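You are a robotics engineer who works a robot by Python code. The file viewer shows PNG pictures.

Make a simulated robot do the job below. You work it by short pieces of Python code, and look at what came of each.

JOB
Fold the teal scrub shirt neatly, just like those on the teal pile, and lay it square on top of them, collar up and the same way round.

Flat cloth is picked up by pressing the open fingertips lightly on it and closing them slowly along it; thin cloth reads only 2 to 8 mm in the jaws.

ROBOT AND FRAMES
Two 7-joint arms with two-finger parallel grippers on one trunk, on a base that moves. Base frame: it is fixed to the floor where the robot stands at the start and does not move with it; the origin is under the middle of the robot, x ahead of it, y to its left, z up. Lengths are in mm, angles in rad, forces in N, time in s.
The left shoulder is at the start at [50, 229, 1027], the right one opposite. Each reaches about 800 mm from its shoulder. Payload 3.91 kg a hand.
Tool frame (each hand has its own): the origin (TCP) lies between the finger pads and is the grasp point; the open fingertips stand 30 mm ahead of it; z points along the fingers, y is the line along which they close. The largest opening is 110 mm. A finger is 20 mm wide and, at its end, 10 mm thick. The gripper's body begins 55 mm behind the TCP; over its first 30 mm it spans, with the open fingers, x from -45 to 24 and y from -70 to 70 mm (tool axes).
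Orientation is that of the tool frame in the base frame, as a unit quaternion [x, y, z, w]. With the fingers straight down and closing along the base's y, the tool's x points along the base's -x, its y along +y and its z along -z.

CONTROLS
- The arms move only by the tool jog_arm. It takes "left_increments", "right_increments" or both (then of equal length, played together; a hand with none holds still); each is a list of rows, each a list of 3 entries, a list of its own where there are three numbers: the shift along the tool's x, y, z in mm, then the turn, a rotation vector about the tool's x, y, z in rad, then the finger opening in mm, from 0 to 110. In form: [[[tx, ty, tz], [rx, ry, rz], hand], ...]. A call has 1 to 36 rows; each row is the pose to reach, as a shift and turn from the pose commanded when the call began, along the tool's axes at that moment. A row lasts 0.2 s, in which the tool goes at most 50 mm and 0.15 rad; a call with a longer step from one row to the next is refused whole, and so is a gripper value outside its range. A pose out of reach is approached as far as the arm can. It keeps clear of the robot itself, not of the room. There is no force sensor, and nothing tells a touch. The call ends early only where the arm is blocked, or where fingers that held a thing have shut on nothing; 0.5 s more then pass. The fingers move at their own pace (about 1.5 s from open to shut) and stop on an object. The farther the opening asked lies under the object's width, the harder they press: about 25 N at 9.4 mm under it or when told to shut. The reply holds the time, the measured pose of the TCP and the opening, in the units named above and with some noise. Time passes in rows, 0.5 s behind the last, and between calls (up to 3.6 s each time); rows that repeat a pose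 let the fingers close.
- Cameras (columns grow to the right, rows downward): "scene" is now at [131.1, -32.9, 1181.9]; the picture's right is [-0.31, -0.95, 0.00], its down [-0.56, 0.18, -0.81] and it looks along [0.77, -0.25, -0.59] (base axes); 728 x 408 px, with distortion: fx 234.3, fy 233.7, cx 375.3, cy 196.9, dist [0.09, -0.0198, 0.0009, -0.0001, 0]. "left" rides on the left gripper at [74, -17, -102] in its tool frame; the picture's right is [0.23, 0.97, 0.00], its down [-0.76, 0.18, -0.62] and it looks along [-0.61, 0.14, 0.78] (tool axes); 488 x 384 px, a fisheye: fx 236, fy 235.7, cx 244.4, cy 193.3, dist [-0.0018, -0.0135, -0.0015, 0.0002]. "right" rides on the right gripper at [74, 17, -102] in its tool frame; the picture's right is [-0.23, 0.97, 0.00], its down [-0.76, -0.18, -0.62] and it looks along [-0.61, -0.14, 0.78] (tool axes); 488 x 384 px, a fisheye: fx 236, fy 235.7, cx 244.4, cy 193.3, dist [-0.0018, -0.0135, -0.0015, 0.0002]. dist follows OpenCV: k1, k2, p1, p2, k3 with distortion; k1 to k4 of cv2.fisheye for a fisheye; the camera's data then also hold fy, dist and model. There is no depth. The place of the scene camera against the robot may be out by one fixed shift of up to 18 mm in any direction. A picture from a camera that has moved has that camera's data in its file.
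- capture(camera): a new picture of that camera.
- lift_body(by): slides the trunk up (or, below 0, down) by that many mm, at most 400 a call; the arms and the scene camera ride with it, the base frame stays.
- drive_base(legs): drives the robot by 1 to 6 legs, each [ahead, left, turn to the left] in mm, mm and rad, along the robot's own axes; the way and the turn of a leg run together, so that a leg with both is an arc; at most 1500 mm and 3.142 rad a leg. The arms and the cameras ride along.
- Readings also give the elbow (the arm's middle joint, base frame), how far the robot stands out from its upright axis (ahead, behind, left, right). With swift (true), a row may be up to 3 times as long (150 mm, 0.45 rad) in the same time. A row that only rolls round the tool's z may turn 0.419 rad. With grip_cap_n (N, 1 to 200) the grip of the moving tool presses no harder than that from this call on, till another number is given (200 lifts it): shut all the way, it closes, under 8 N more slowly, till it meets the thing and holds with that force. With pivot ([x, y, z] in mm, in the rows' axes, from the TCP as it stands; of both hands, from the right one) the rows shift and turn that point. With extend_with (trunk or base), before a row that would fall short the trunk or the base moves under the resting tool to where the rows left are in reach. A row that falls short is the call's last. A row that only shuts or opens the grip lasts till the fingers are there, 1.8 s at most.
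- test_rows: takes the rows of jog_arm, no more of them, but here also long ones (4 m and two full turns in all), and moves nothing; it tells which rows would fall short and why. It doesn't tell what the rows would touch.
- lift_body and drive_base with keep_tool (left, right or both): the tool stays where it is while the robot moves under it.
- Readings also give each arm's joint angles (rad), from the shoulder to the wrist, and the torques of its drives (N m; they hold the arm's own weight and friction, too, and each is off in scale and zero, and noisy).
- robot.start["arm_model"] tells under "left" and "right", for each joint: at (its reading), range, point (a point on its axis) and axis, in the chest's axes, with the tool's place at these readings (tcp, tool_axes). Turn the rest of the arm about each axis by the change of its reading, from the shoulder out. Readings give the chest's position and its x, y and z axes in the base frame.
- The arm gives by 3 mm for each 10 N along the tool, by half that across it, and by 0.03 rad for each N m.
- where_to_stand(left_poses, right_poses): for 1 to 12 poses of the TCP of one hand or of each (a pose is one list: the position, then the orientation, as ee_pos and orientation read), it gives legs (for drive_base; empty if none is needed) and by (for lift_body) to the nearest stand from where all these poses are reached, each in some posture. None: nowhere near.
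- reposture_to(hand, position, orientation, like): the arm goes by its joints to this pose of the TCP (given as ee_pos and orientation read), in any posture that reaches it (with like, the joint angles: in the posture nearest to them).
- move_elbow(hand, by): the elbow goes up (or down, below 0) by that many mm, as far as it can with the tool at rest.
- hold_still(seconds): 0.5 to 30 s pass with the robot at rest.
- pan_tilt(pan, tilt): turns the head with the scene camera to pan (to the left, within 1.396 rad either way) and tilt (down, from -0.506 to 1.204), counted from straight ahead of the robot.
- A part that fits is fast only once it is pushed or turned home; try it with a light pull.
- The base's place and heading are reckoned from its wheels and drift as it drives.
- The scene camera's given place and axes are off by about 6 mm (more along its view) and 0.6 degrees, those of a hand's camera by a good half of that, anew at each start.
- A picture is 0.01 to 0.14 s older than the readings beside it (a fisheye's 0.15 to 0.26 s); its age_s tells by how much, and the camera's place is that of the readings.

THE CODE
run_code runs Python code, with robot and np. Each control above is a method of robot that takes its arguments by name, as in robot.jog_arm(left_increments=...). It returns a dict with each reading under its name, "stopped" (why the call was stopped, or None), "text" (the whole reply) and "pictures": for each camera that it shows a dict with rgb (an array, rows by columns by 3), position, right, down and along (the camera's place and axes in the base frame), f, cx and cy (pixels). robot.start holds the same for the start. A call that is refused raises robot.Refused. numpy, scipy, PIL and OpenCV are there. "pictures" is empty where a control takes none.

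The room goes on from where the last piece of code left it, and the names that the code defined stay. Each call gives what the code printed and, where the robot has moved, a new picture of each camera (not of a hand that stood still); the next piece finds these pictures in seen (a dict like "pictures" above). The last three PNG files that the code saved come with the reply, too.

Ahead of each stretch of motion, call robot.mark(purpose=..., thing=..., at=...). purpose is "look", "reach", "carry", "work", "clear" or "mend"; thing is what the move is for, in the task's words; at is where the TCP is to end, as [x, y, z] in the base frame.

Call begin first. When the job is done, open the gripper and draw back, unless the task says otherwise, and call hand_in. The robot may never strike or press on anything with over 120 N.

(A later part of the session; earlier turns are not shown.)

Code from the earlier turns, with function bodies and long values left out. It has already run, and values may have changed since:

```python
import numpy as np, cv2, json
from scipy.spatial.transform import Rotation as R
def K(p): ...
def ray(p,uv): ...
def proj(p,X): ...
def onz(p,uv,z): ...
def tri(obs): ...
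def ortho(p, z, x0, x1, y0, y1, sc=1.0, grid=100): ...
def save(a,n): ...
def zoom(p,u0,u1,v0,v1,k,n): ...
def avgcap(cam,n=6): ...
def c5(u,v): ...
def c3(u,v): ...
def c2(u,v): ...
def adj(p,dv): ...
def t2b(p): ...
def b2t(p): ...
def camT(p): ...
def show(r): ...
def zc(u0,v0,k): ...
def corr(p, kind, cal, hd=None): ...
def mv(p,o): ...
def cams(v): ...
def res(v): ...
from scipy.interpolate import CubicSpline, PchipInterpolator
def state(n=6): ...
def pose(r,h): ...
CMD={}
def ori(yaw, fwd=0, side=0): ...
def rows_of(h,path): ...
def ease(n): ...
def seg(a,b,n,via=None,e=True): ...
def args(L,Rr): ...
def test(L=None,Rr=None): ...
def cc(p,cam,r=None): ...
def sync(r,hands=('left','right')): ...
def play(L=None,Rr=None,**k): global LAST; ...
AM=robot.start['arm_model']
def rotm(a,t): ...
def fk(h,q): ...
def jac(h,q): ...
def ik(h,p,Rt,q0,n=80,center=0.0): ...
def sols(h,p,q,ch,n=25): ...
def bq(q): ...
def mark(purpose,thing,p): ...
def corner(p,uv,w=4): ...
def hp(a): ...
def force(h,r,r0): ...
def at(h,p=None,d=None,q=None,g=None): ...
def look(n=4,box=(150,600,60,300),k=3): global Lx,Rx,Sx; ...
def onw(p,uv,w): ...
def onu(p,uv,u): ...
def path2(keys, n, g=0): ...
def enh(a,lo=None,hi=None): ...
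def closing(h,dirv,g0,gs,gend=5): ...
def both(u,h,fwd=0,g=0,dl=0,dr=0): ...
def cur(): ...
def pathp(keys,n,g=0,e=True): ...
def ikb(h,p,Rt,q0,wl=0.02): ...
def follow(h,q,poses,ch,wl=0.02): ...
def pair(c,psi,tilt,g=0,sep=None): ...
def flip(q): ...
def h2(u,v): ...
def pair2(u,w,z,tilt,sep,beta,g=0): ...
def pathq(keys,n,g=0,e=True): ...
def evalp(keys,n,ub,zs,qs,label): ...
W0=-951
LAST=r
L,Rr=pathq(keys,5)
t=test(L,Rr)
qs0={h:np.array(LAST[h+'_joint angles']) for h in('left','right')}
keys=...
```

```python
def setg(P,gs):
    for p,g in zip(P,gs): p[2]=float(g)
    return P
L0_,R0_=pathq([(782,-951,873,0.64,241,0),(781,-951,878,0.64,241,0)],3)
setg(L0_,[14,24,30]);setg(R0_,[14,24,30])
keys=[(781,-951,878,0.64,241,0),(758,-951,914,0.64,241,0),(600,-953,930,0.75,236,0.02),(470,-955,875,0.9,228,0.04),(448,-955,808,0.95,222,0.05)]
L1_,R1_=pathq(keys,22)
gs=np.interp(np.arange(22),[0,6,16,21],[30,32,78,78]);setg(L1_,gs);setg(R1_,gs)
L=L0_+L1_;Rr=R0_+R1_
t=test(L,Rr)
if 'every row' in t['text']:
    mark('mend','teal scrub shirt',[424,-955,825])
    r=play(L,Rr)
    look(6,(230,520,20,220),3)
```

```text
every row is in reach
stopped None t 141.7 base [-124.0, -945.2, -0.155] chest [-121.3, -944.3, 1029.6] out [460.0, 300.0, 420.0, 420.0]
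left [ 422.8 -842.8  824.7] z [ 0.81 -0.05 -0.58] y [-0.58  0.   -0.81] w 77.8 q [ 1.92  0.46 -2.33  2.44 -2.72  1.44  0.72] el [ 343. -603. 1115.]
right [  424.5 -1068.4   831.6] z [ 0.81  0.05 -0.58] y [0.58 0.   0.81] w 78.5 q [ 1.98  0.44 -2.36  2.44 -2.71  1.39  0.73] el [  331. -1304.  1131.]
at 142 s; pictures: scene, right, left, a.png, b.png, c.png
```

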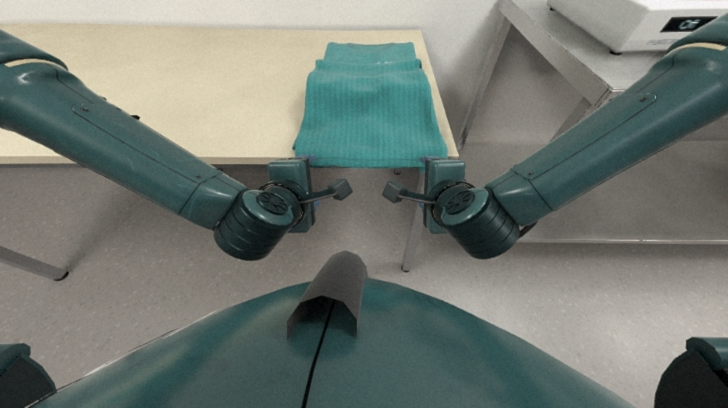

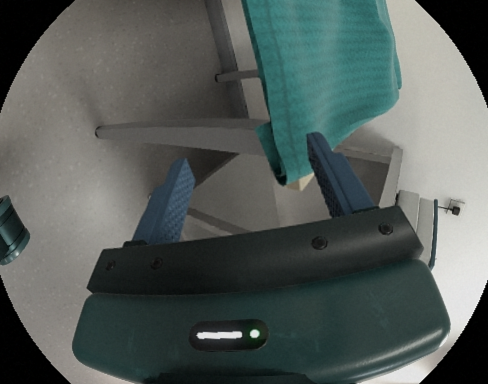

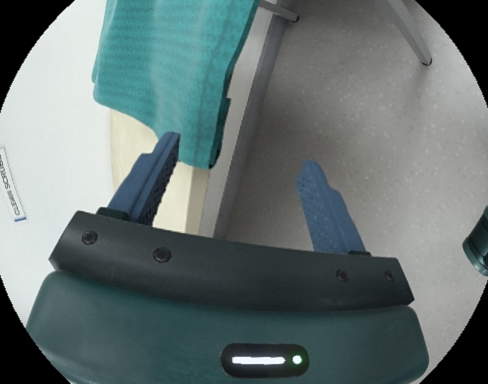

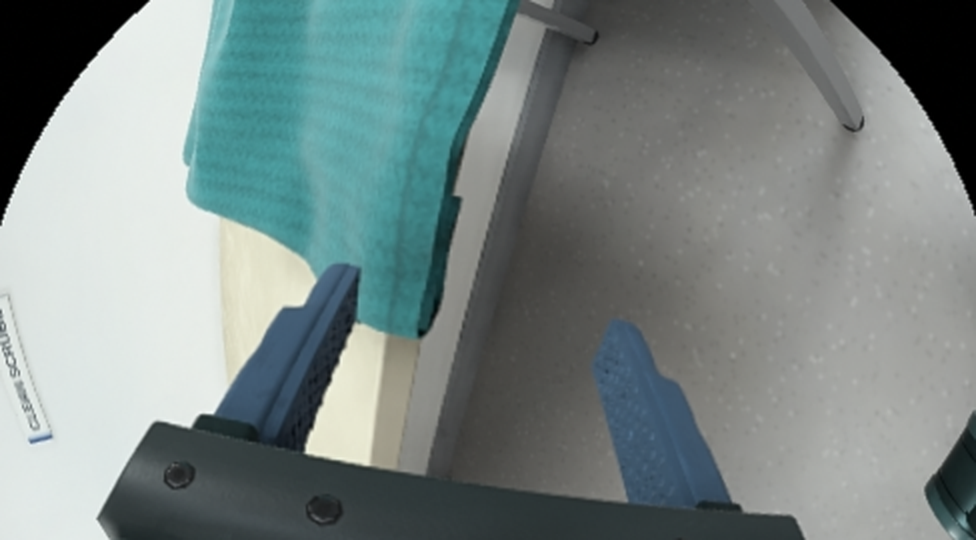

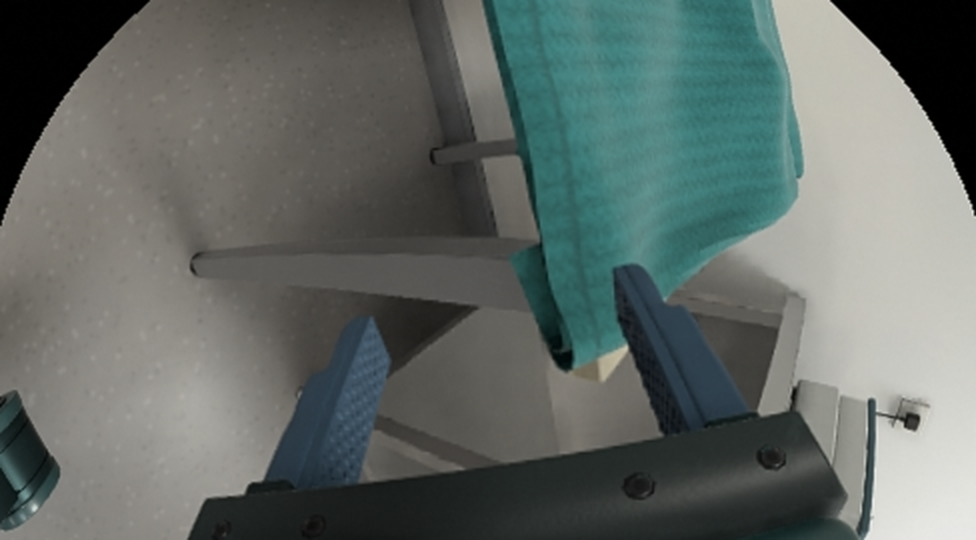

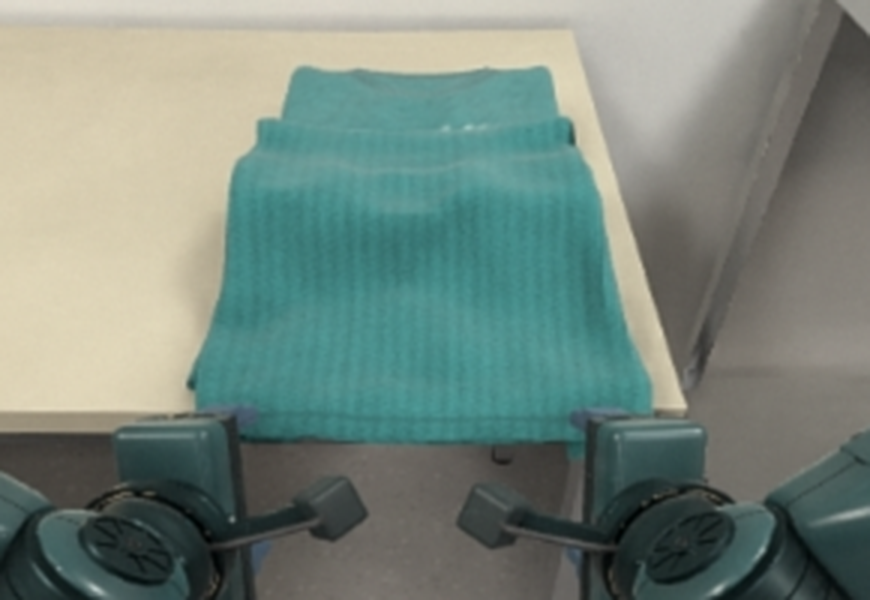

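```python
Lx=avgcap('left',10);Rx=avgcap('right',10);Sx=avgcap('scene',10)
Sc=cc(Sx,'scene');Lc=cc(Lx,'left');Rc=cc(Rx,'right')
def front(p,u,w0,w1,z0,z1,sc=4,grid=20,gam=0.7):
    zs=np.arange(z1,z0,-1/sc);ws=np.arange(w1,w0,-1/sc)
    Zg,Wg=np.meshgrid(zs,ws,indexing='ij')
    uv=proj(p,np.c_[np.full(Zg.size,u),Wg.ravel(),Zg.ravel()]).astype(np.float32)
    o=cv2.remap(p['rgb'],uv[:,0].reshape(Zg.shape),uv[:,1].reshape(Zg.shape),cv2.INTER_CUBIC)
    o=np.ascontiguousarray(((o/255.)**gam*255).astype(np.uint8))
    for z in range(int(np.ceil(z0/grid)*grid),int(z1),grid):
        r=int(round((z1-z)*sc));cv2.line(o,(0,r),(12,r),(255,0,0),1);cv2.putText(o,str(z),(14,r+4),0,0.45,(255,255,0),1)
    for y in range(int(np.ceil(w0/grid)*grid),int(w1),grid):
        c=int(round((w1-y)*sc));cv2.line(o,(c,0),(c,12),(255,0,0),1);cv2.putText(o,str(y),(c-22,26),0,0.45,(255,255,0),1)
    return o
print(Lc['position'],Rc['position'])
save(front(Lc,490,-1020,-760,740,880,4.5),'a.png');save(front(Rc,490,-1160,-900,740,880,4.5),'b.png')
```

```text
[ 347.161 -908.24   900.022] [  347.172 -1000.043   904.806]
at 142 s; pictures: a.png, b.png
```

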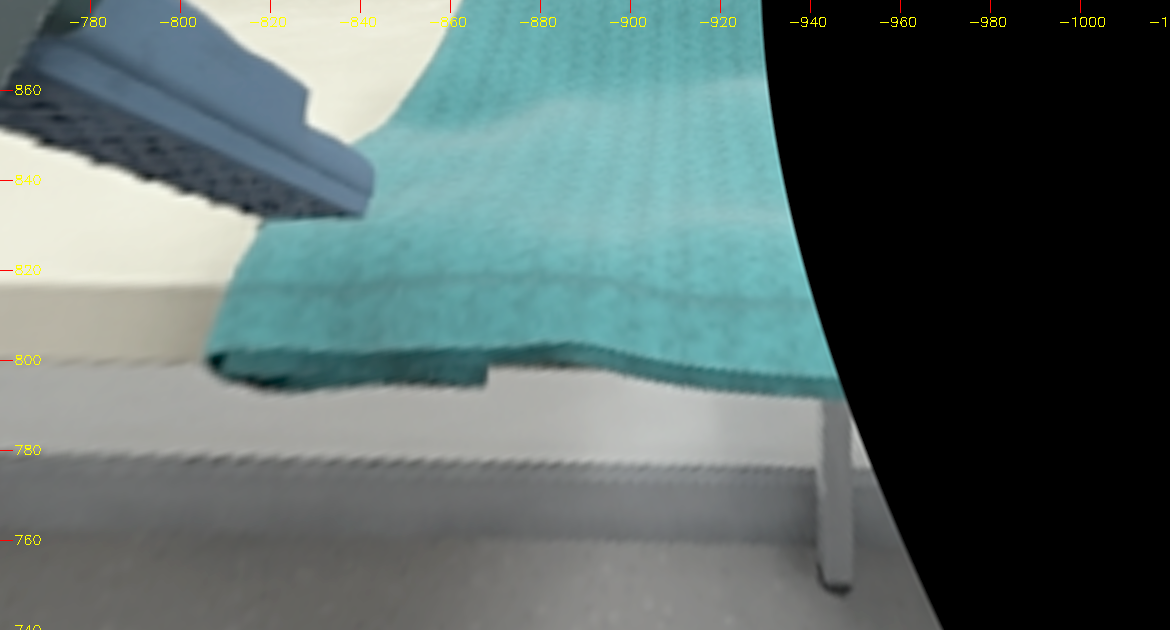

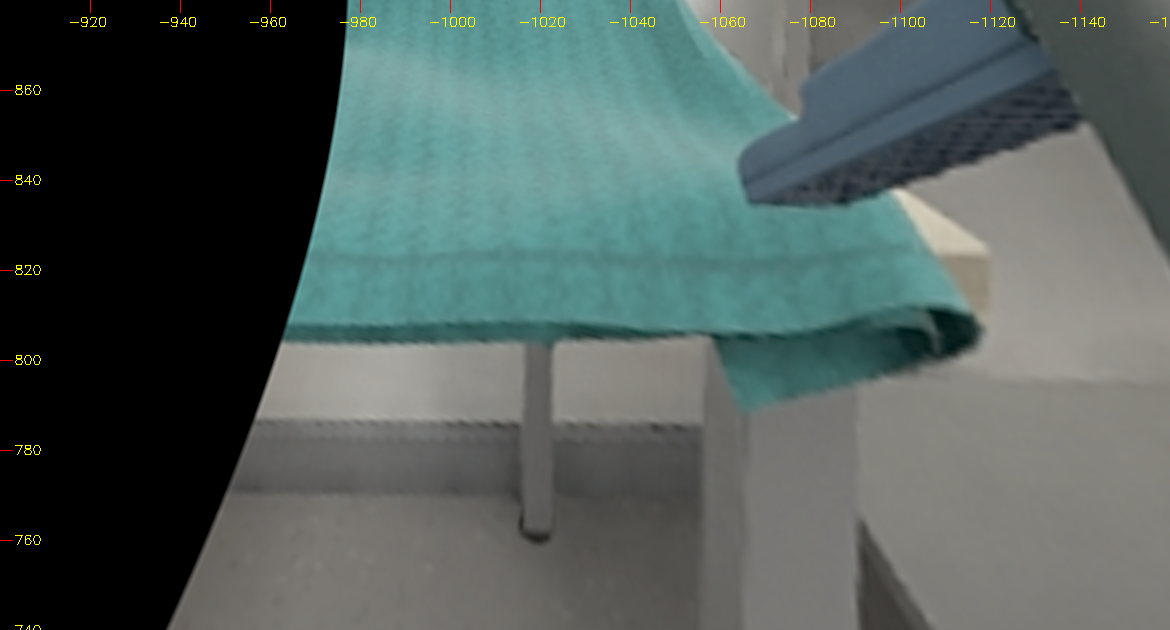

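```python
def fp(p,u,w1,z1,sc,x,y): return proj(p,np.array([[u,w1-x/sc,z1-y/sc]]))[0]
zoom(Sx,280,470,130,190,6,'c.png')
z6=zc(280,120,6)
pts=dict(flapR=(Rc,fp(Rc,490,-900,880,4.5,748,412),z6(843,318)),
 creaseR=(Rc,fp(Rc,490,-900,880,4.5,982,328),z6(1008,272)),
 creaseL=(Lc,fp(Lc,490,-760,880,4.5,205,360),z6(103,270)),
 cornerT=(Rc,fp(Rc,490,-900,880,4.5,988,253),z6(1073,215)))
for k,(c_,a_,b_) in pts.items():
    X,e=tri([(c_,a_),(Sc,b_)]);print(k,X.round(1),e)
for nm,c_,uv in (('flapL',Lc,fp(Lc,490,-760,880,4.5,487,387)),('hemL100',Lc,fp(Lc,490,-760,880,4.5,450,350)),('hemL50',Lc,fp(Lc,490,-760,880,4.5,780,378)),('hemR',Rc,fp(Rc,490,-900,880,4.5,650,330))):
    d_=ray(c_,uv)[0];print(nm,[(c_['position']+d_*(u_-c_['position'][0])/d_[0]).round().tolist() for u_ in (475,485,495,505)])
for uv in (z6(250,272),z6(520,275),z6(780,278)):
    d_=ray(Sc,uv)[0];print('scene hem',[(Sc['position']+d_*(u_-Sc['position'][0])/d_[0]).round().tolist() for u_ in (475,485,495,505)])
```

```text
flapR [  486.1 -1066.1   789.9] [array([-1.3,  1.8]), array([-0.5, -0.6])]
creaseR [  497.1 -1125.6   800.8] [array([-1.2,  1. ]), array([-0.3, -0.6])]
creaseL [ 513.1 -791.6  786.4] [array([-1.8, -1.9]), array([-0.6,  1. ])]
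cornerT [  529.8 -1155.7   798.8] [array([-1.7,  1.6]), array([-0.6, -1. ])]
flapL [[475.0, -872.0, 805.0], [485.0, -870.0, 798.0], [495.0, -867.0, 790.0], [505.0, -864.0, 783.0]]
hemL100 [[475.0, -865.0, 812.0], [485.0, -862.0, 806.0], [495.0, -858.0, 799.0], [505.0, -855.0, 792.0]]
hemL50 [[475.0, -931.0, 807.0], [485.0, -932.0, 800.0], [495.0, -934.0, 792.0], [505.0, -936.0, 785.0]]
hemR [[475.0, -1040.0, 817.0], [485.0, -1043.0, 810.0], [495.0, -1046.0, 803.0], [505.0, -1049.0, 796.0]]
scene hem [[475.0, -859.0, 826.0], [485.0, -856.0, 816.0], [495.0, -853.0, 806.0], [505.0, -850.0, 796.0]]
scene hem [[475.0, -951.0, 823.0], [485.0, -950.0, 813.0], [495.0, -950.0, 803.0], [505.0, -949.0, 793.0]]
scene hem [[475.0, -1040.0, 820.0], [485.0, -1042.0, 810.0], [495.0, -1044.0, 800.0], [505.0, -1046.0, 790.0]]
at 142 s; pictures: c.png
```

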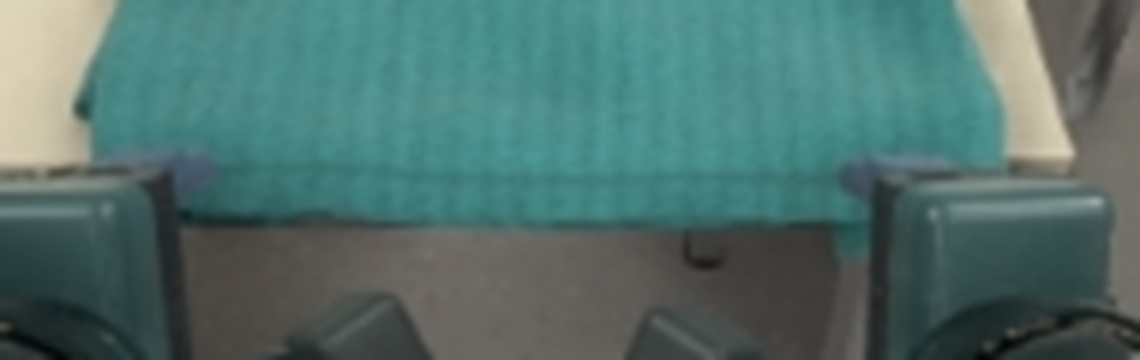

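```python
qs0={h:np.array(LAST[h+'_joint angles']) for h in('left','right')}
def one(h,u,w,z,tilt,beta=0,g=0):
    s,dz,yw=(1,0,np.pi/2) if h=='left' else (-1,7.3,-np.pi/2)
    q=ori(yw,tilt)*R.from_euler('y',beta);tip=np.array([u,w,z+dz]);return [tip-q.apply([0,0,30]),q,g]
def path1(h,keys,n,e=True):
    Kk=np.array(keys,float);d=np.r_[0,np.cumsum(np.linalg.norm(np.diff(Kk*[1,1,1,330,330,0.5],axis=0),axis=1))];d/=d[-1]
    f=PchipInterpolator(d,Kk);return [one(h,*f(t)) for t in (ease(n) if e else np.arange(1,n+1)/n)]
for ub_ in (16,-70):
  for zs_ in (1030,960,900,850):
    for tl in (0.95,1.15,1.35):
        q=qs0['left'].copy()
        # settle at the new stand
        for k in np.linspace(0,1,6):
            q,_,_,_=follow('left',q,[one('left',448,-844,808,0.95,0.05)],np.array([16+(ub_-16)*k,-952,1030+(zs_-1030)*k]))
        P=path1('left',[(448,-844,808,0.95,0.05,0),(460,-930,770,tl,0.05,0),(512,-930,770,tl,0.05,0),(514,-925,815,tl,0.05,0),(514,-850,815,tl,0.05,0)],16,False)
        q,w1,m1,Q=follow('left',q,P,np.array([ub_,-952,zs_]))
        print(ub_,zs_,tl,'err',round(w1),'mg',m1.round(2).tolist(),'el',Q[-1][7:].round().tolist())
```

```text
16 1030 0.95 err 0 mg [1.11, 0.51, 0.3, 0.14, 0.15, 0.51, 2.19] el [333.0, -576.0, 1088.0]
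16 1030 1.15 err 0 mg [0.95, 0.33, 0.03, 0.13, 0.0, 0.38, 1.96] el [348.0, -662.0, 1146.0]
16 1030 1.35 err 23 mg [1.02, 0.2, 0.0, 0.12, 0.0, 0.18, 1.84] el [360.0, -712.0, 1129.0]
16 960 0.95 err 0 mg [0.99, 0.6, 0.45, 0.07, 0.37, 0.51, 2.32] el [314.0, -558.0, 1048.0]
16 960 1.15 err 0 mg [0.91, 0.41, 0.27, 0.05, 0.12, 0.42, 2.05] el [323.0, -589.0, 1072.0]
16 960 1.35 err 2 mg [0.79, 0.23, 0.0, 0.04, 0.0, 0.24, 1.86] el [330.0, -687.0, 1121.0]
16 900 0.95 err 0 mg [0.88, 0.67, 0.57, 0.07, 0.55, 0.53, 2.43] el [297.0, -550.0, 1015.0]
16 900 1.15 err 0 mg [0.81, 0.51, 0.39, 0.04, 0.3, 0.46, 2.17] el [300.0, -566.0, 1031.0]
16 900 1.35 err 0 mg [0.74, 0.3, 0.22, 0.02, 0.06, 0.33, 1.92] el [307.0, -614.0, 1063.0]
16 850 0.95 err 0 mg [0.77, 0.72, 0.65, 0.1, 0.69, 0.55, 2.54] el [282.0, -546.0, 987.0]
16 850 1.15 err 0 mg [0.73, 0.6, 0.5, 0.07, 0.46, 0.49, 2.3] el [282.0, -555.0, 997.0]
16 850 1.35 err 0 mg [0.64, 0.4, 0.32, 0.04, 0.18, 0.41, 2.03] el [285.0, -583.0, 1020.0]
-70 1030 0.95 err 0 mg [1.18, 0.61, 0.35, 0.4, 0.17, 0.74, 2.42] el [253.0, -582.0, 1075.0]
-70 1030 1.15 err 0 mg [1.0, 0.45, 0.07, 0.39, 0.0, 0.63, 2.14] el [264.0, -648.0, 1132.0]
-70 1030 1.35 err 29 mg [1.02, 0.28, 0.0, 0.38, 0.0, 0.46, 1.93] el [274.0, -700.0, 1129.0]
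-70 960 0.95 err 0 mg [1.07, 0.68, 0.49, 0.35, 0.35, 0.71, 2.56] el [239.0, -569.0, 1035.0]
-70 960 1.15 err 0 mg [1.0, 0.55, 0.28, 0.32, 0.12, 0.64, 2.27] el [243.0, -586.0, 1051.0]
-70 960 1.35 err 9 mg [0.83, 0.37, 0.0, 0.31, 0.0, 0.49, 2.02] el [248.0, -677.0, 1111.0]
-70 900 0.95 err 0 mg [0.99, 0.72, 0.6, 0.34, 0.52, 0.68, 2.69] el [228.0, -564.0, 998.0]
-70 900 1.15 err 0 mg [0.91, 0.63, 0.4, 0.31, 0.28, 0.64, 2.41] el [227.0, -571.0, 1011.0]
-70 900 1.35 err 0 mg [0.84, 0.46, 0.21, 0.29, 0.01, 0.54, 2.13] el [232.0, -603.0, 1036.0]
-70 850 0.95 err 0 mg [0.89, 0.75, 0.68, 0.37, 0.64, 0.67, 2.79] el [219.0, -563.0, 966.0]
-70 850 1.15 err 0 mg [0.85, 0.69, 0.5, 0.34, 0.4, 0.64, 2.54] el [215.0, -565.0, 978.0]
-70 850 1.35 err 0 mg [0.78, 0.54, 0.3, 0.31, 0.13, 0.58, 2.25] el [216.0, -583.0, 996.0]
at 142 s; pictures: none, as the robot has not moved
```

```python
mark('mend','teal scrub shirt',[424,-955,825])
r=robot.lift_body(by=-140,keep_tool='both');LAST=r;sync(r);show(r);print(r['text'][:300])
```

```text
stopped None t 144.5 base [-124.0, -945.2, -0.155] chest [-121.5, -944.2, 890.0] out [460.0, 300.0, 460.0, 460.0]
left [ 423.  -842.2  825.2] z [ 0.81 -0.05 -0.58] y [-0.58  0.   -0.81] w 77.8 q [ 2.34  0.61 -2.08  2.49 -2.18  1.31  0.43] el [ 268. -561. 1065.]
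right [  424.2 -1067.4   832.9] z [ 0.81  0.05 -0.58] y [0.58 0.   0.81] w 78.5 q [ 2.41  0.6  -2.13  2.48 -2.16  1.22  0.41] el [  248. -1345.  1080.]
time: 144.5
left_ee_pos: [296.9, -894.5, 825.2]
left_orientation: [-0.572, 0.68, -0.36, 0.284]
left_gripper_width: 77.8
left_joint angles: [2.335, 0.613, -2.082, 2.494, -2.185, 1.307, 0.429]
left_joint torques: [8.62, -2.45, 4.11, -1.24, -1.04, 0.39, 0.12]
left_elbow: [184.2, -594.1, 1065.1]
right_e
at 144 s; pictures: scene
```

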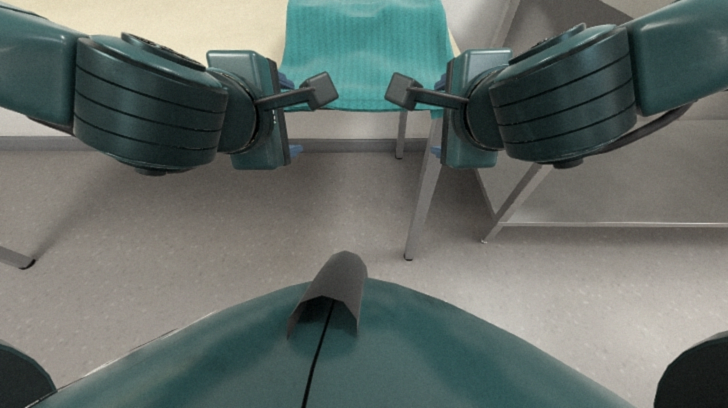

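```python
def up2mid(u,w,z,t,b,g): return (u-g/2*np.cos(t),w,z-g/2*np.sin(t),t,b,g)
CMD['left'][2]=78;CMD['right'][2]=78
kR=[(448,-1066,808,0.95,0.05,78),(458,-1030,790,1.08,0.03,52),up2mid(478,-997,764,1.25,0,36)]
kL=[(448,-844,808,0.95,0.05,78),(458,-808,790,1.08,0.03,52),up2mid(478,-775,764,1.25,0,36)]
L=path1('left',kL,10);Rr=path1('right',kR,10)
t=test(L,Rr)
if 'every row' in t['text']:
    mark('mend','teal scrub shirt',Rr[-1][0])
    r=play(L,Rr)
    Lx=avgcap('left',6);Rx=avgcap('right',6);Sx=avgcap('scene',6)
    Sc=cc(Sx,'scene');Lc0,Rc0=Lc,Rc;Lc=cc(Lx,'left');Rc=cc(Rx,'right')
    print(Lc['position'],Rc['position'])
    save(front(Lc,495,-920,-700,740,860,5),'a.png');save(front(Rc,495,-1140,-900,740,860,5),'b.png')
```

```text
left hand would fall short: row 2, 3, 4, 5, 6, 7, 8, 9, 10 (row 2: joint 4 at its end (1 is at the shoulder); short by 5.0 mm and 0.017 rad; the last pose is in reach with the trunk moved by 50.0 mm; with extend_with the robot looks for a place from which the rows are in reach)
at 144 s; pictures: scene
```

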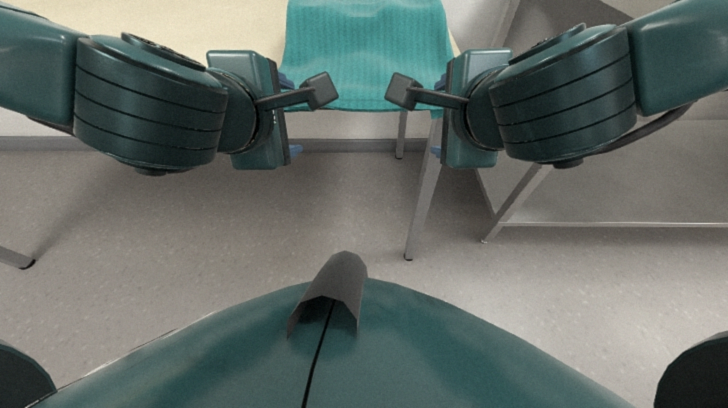

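```python
kL=[(448,-844,808,0.95,0.05,78),(470,-812,806,1.03,0.04,72),(492,-770,775,1.2,0,40)]
L=path1('left',kL,10);Rr=path1('right',kR,10)
t=test(L,Rr)
if 'every row' in t['text']:
    mark('mend','teal scrub shirt',Rr[-1][0])
    r=play(L,Rr)
    Lx=avgcap('left',6);Rx=avgcap('right',6);Sx=avgcap('scene',6)
    Sc=cc(Sx,'scene');Lc0,Rc0=Lc,Rc;Lc=cc(Lx,'left');Rc=cc(Rx,'right')
    print(Lc['position'],Rc['position'])
    save(front(Lc,495,-920,-700,740,860,5),'a.png');save(front(Rc,495,-1140,-900,740,860,5),'b.png')
```

```text
every row is in reach
stopped None t 147.2 base [-124.0, -945.2, -0.155] chest [-121.5, -944.3, 888.9] out [490.0, 300.0, 530.0, 320.0]
left [ 465.5 -770.6  784.4] z [ 0.93  0.   -0.37] y [-0.37 -0.   -0.93] w 39.6 q [ 2.03  0.89 -2.22  2.51 -2.86  1.41  0.36] el [ 262. -494.  970.]
right [ 444.3 -997.6  762.2] z [ 0.95 -0.   -0.31] y [ 0.31 -0.    0.95] w 35.1 q [ 2.09  0.09 -2.24  2.32 -2.57  1.65  0.88] el [  339. -1199.  1032.]
[ 376.79  -841.214  837.917] [ 351.99  -923.907  808.276]
at 147 s; pictures: scene, right, left, a.png, b.png
```

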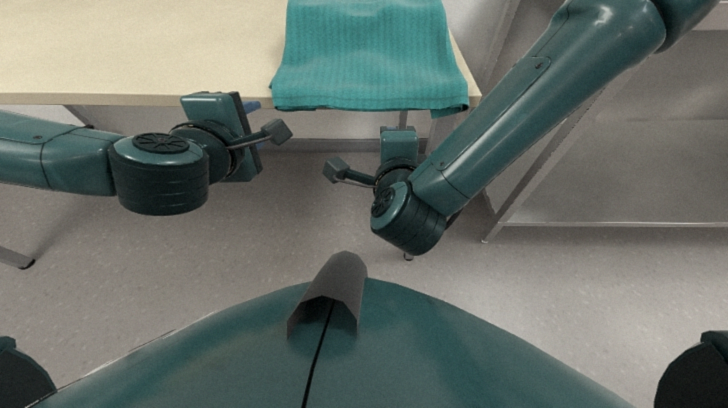

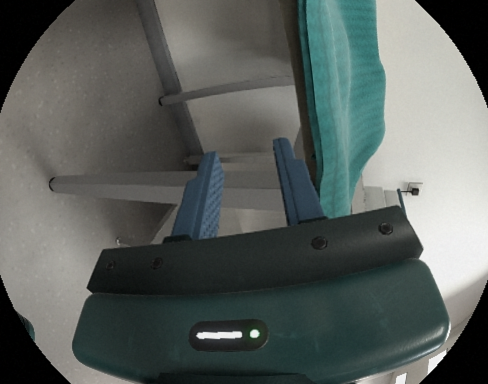

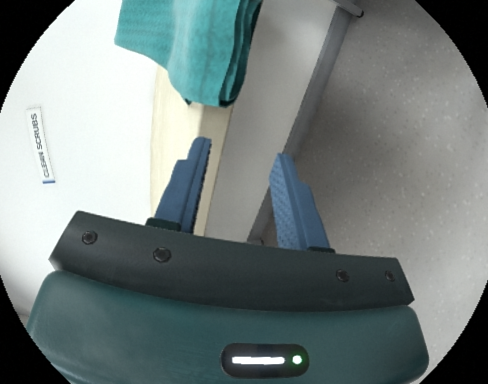

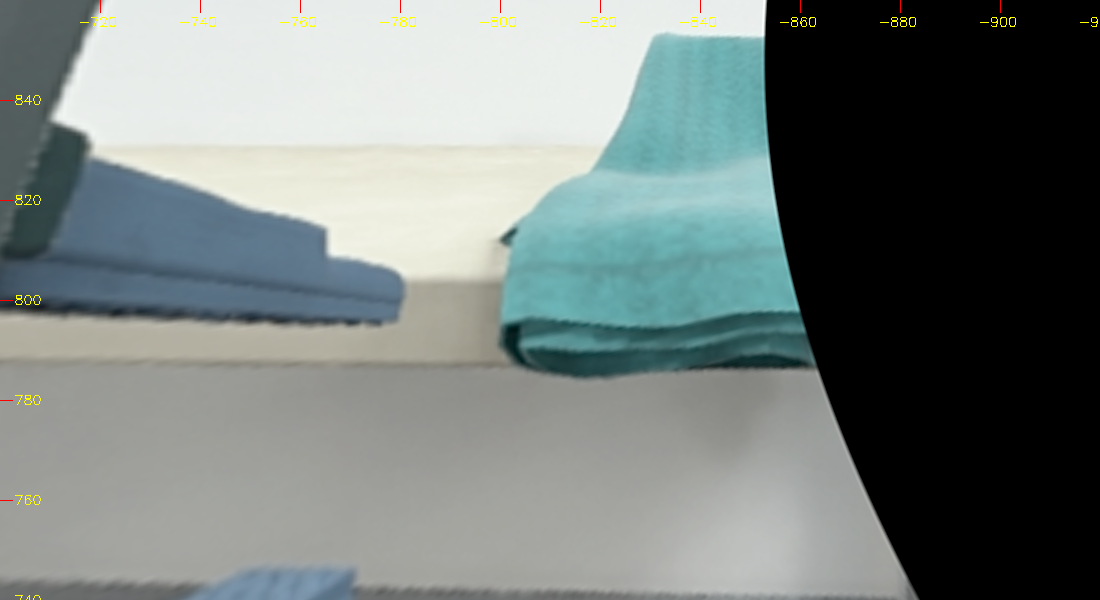

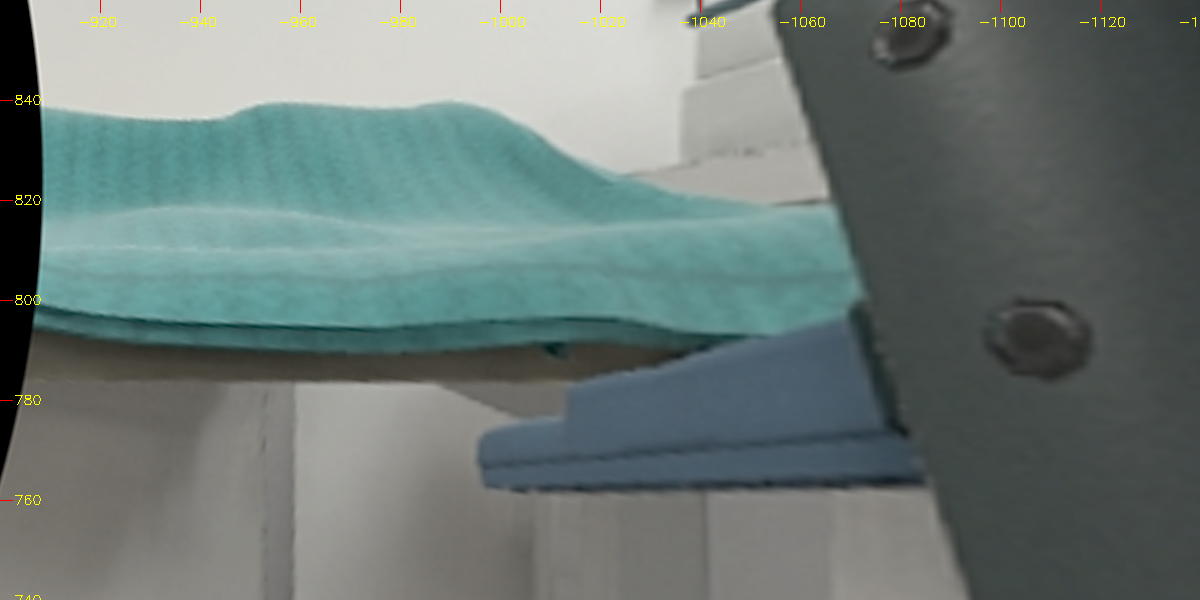

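```python
Lx=avgcap('left',12);Rx=avgcap('right',12);Sx=avgcap('scene',16)
Sc=cc(Sx,'scene');Lc=cc(Lx,'left');Rc=cc(Rx,'right')
print(Sc['position'])
save(front(Sc,510,-1170,-760,750,850,3,gam=0.6),'c.png')
save(front(Rc,510,-1100,-900,760,830,6,gam=0.5),'b.png')
save(np.vstack([front(Rc0,510,-1160,-940,760,830,5,gam=0.6),front(Lc0,510,-980,-760,760,830,5,gam=0.6),front(Lc,510,-980,-760,760,830,5,gam=0.6)]),'a.png')
```

```text
[ 130.525 -965.983 1024.359]
at 147 s; pictures: c.png, b.png, a.png
```

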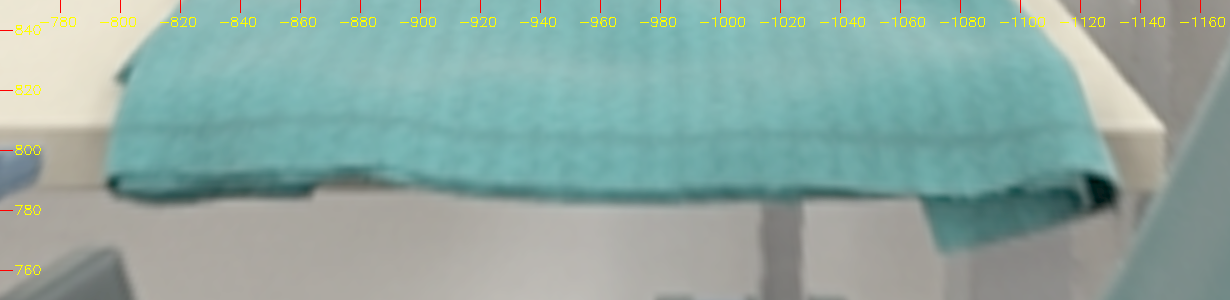

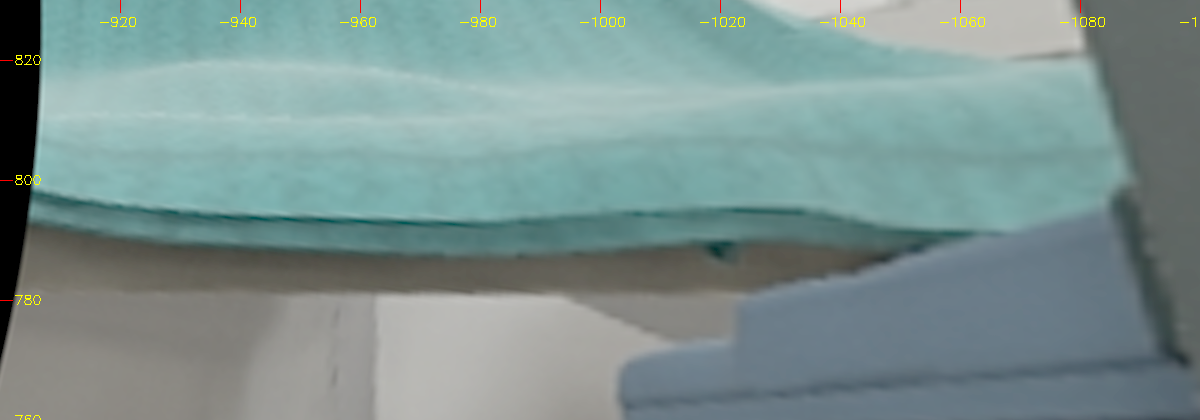

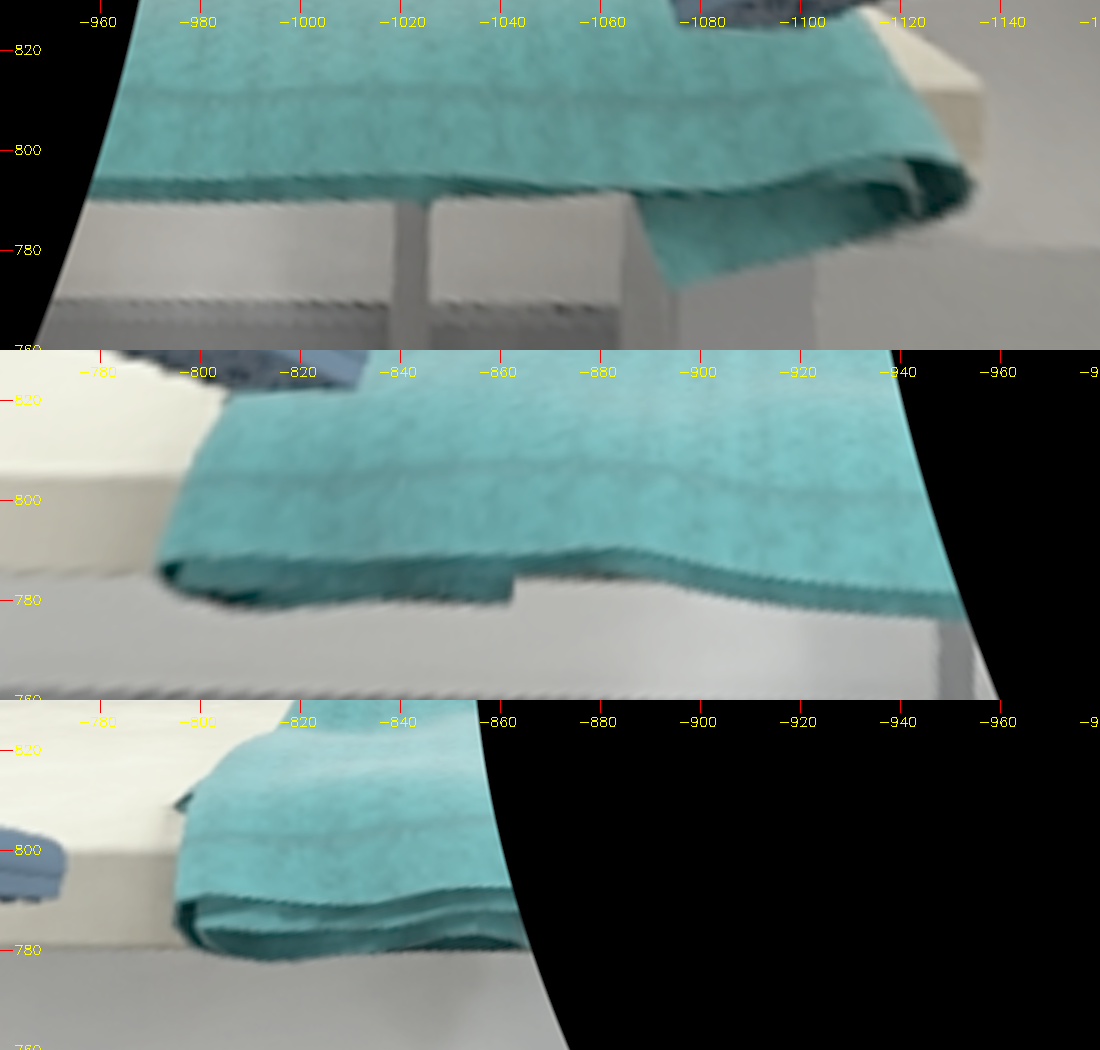

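```python
T_=1.25
Rr=path1('right',[up2mid(478,-997,764,T_,0,36),up2mid(508,-990,759,T_,0,36),up2mid(519,-987,764,T_,0,40),up2mid(520.5,-987,780,T_,0,46),up2mid(522,-987,803,T_,0,56)],11)
t=test(None,Rr)
if 'every row' in t['text']:
    mark('mend','teal scrub shirt',Rr[-1][0])
    r0=LAST;r=play(None,Rr);print(force('right',r,r0))
    Rc1=Rc
    Rx=avgcap('right',8);Sx=avgcap('scene',8);Sc=cc(Sx,'scene');Rc=cc(Rx,'right');print(Rc['position'])
    save(front(Sc,510,-1170,-760,730,870,3,gam=0.6),'c.png');save(front(Rc,520,-1100,-900,740,850,6,gam=0.6),'b.png')
```

```text
every row is in reach
stopped None t 149.9 base [-124.0, -945.2, -0.155] chest [-121.3, -944.3, 890.3] out [510.0, 300.0, 530.0, 330.0]
left [ 465.5 -770.7  784.5] z [ 0.93  0.   -0.37] y [-0.37 -0.   -0.93] w 39.6 q [ 2.03  0.89 -2.22  2.51 -2.86  1.41  0.36] el [ 263. -495.  971.]
right [ 485.2 -988.3  792.4] z [ 0.95 -0.   -0.31] y [ 0.31 -0.    0.95] w 56.9 q [ 2.15  0.14 -2.21  2.2  -2.53  1.5   0.76] el [  329. -1212.  1050.]
[-4.3 -1.9  1. ]
[ 393.056 -914.473  838.376]
at 150 s; pictures: scene, right, c.png, b.png
```

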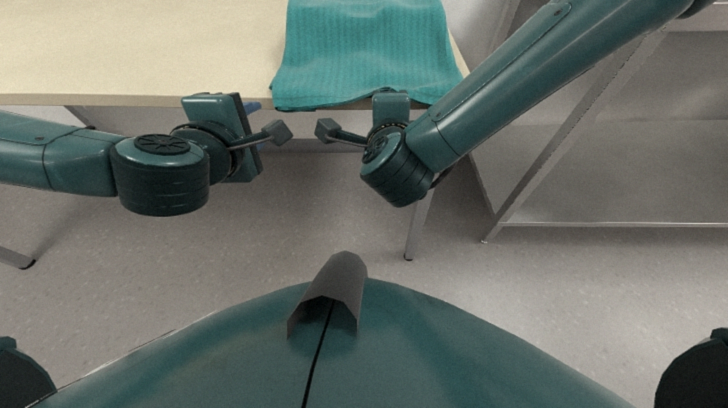

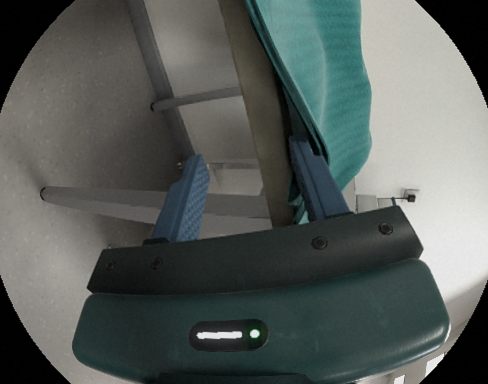

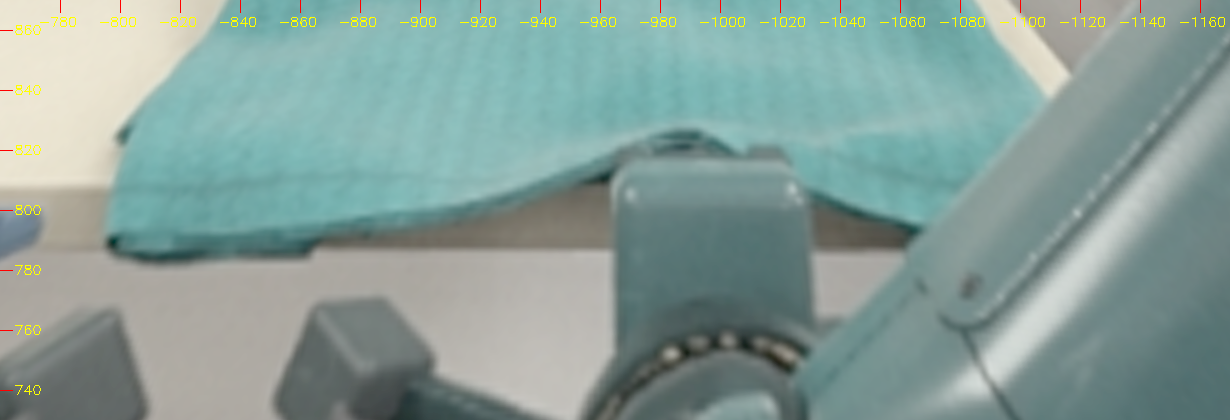

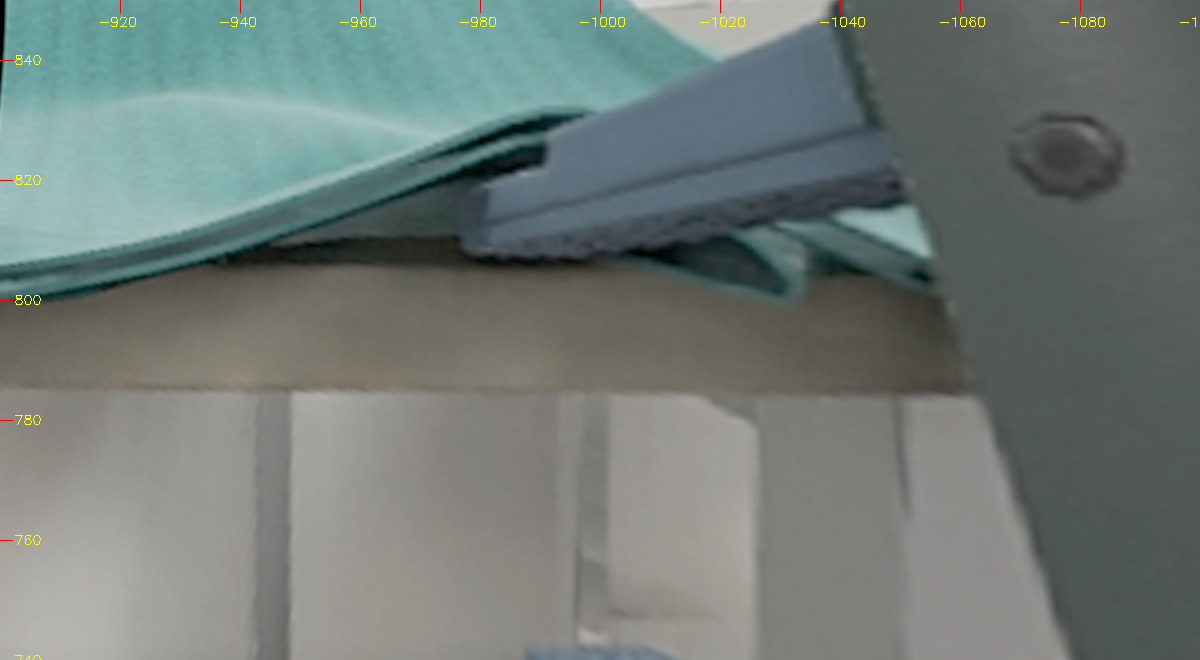

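```python
Rr=path1('right',[up2mid(522,-987,803,T_,0,56),up2mid(532,-1000,816,T_,0,66),up2mid(537,-1045,819,T_,0,70),up2mid(538,-1087,818,T_,0,70)],10)
t=test(None,Rr)
if 'every row' in t['text']:
    mark('mend','teal scrub shirt',Rr[-1][0])
    r0=LAST;r=play(None,Rr);print(force('right',r,r0))
    Rx=avgcap('right',8);Sx=avgcap('scene',8);Sc=cc(Sx,'scene');Rc=cc(Rx,'right');print(Rc['position'])
    save(front(Sc,510,-1170,-760,730,870,3,gam=0.6),'c.png');save(front(Rc,520,-1180,-980,740,860,6,gam=0.6),'b.png')
```

```text
every row is in reach
stopped None t 152.4 base [-124.0, -945.2, -0.155] chest [-121.4, -944.2, 888.6] out [520.0, 300.0, 530.0, 440.0]
left [ 465.5 -770.6  784.3] z [ 0.93  0.   -0.37] y [-0.37 -0.   -0.93] w 39.6 q [ 2.03  0.89 -2.22  2.51 -2.85  1.41  0.36] el [ 262. -494.  970.]
right [  498.4 -1088.    800.3] z [ 0.95 -0.   -0.31] y [ 0.31 -0.    0.95] w 68.8 q [ 2.22  0.51 -2.37  2.35 -2.74  1.35  0.65] el [  292. -1323.  1046.]
[-0.1 -3.5  1.3]
[  406.35  -1014.505   846.276]
at 153 s; pictures: scene, right, c.png, b.png
```

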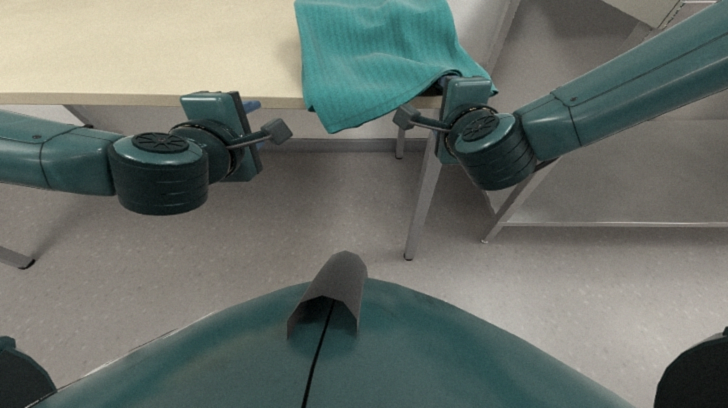

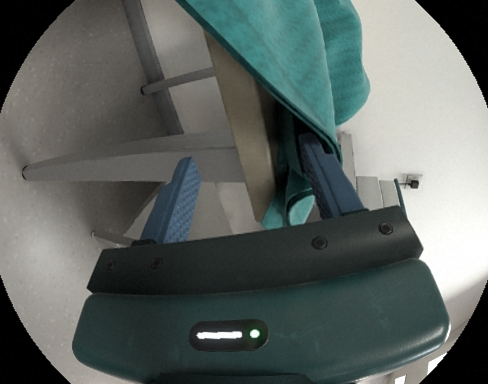

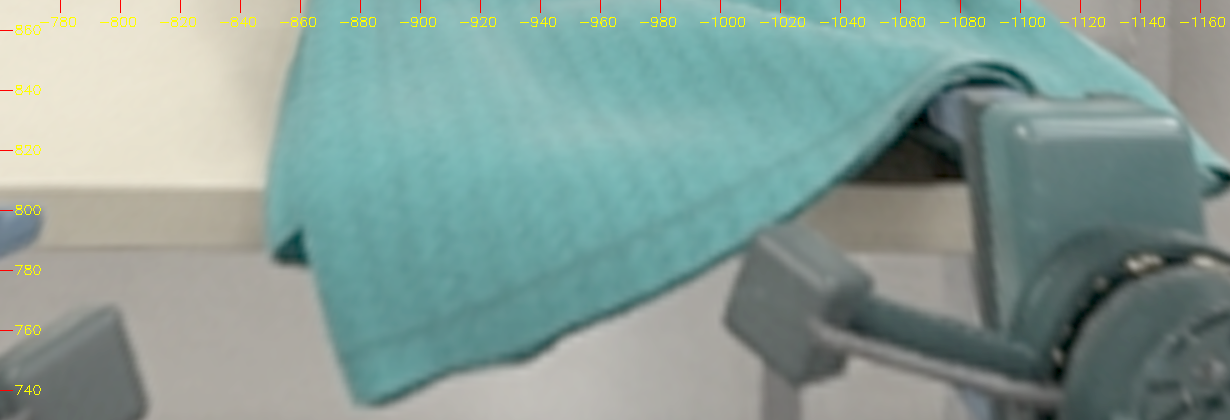

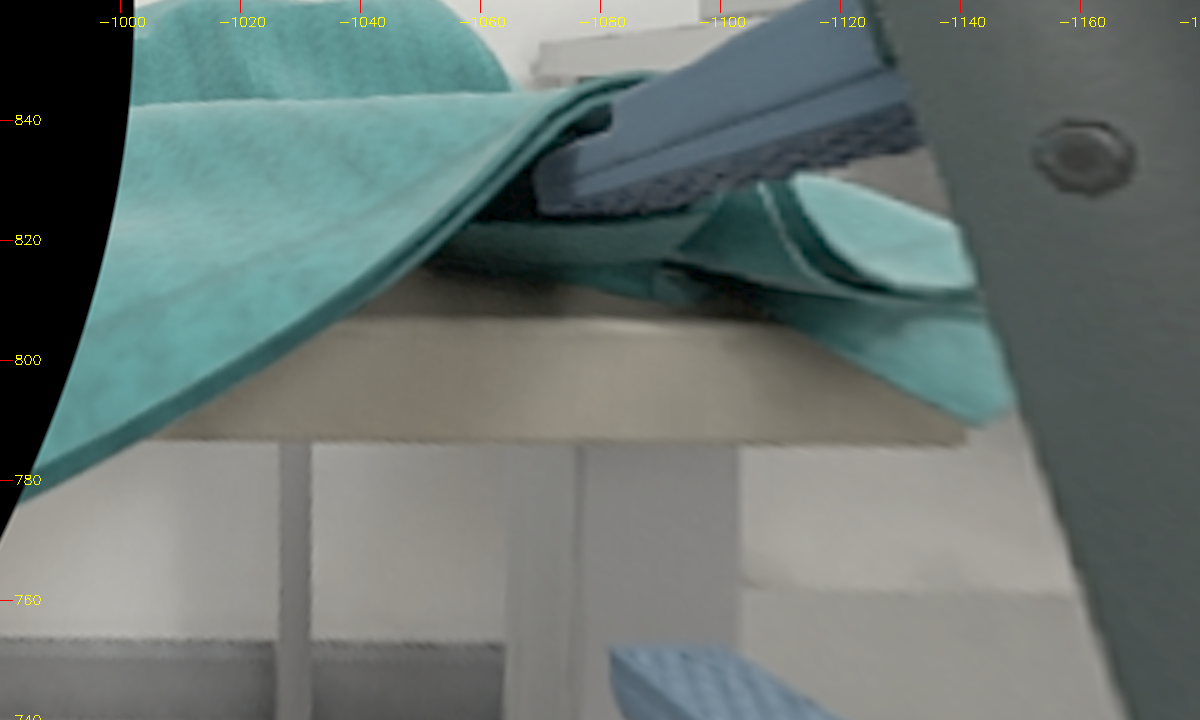

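```python
mark('look','teal scrub shirt',CMD['right'][0])
r=robot.pan_tilt(pan=0,tilt=0.5);LAST=r
Sx=avgcap('scene',10);Lx=avgcap('left',6);Sc=cc(Sx,'scene');Lc=cc(Lx,'left')
zoom(Sx,230,560,60,260,4,'c.png');save(Lx['rgb'],'a.png');save(ortho(Sc,850,450,1150,-1250,-700,1.4,50),'b.png')
```

```text
at 154 s; pictures: scene, c.png, a.png, b.png
```

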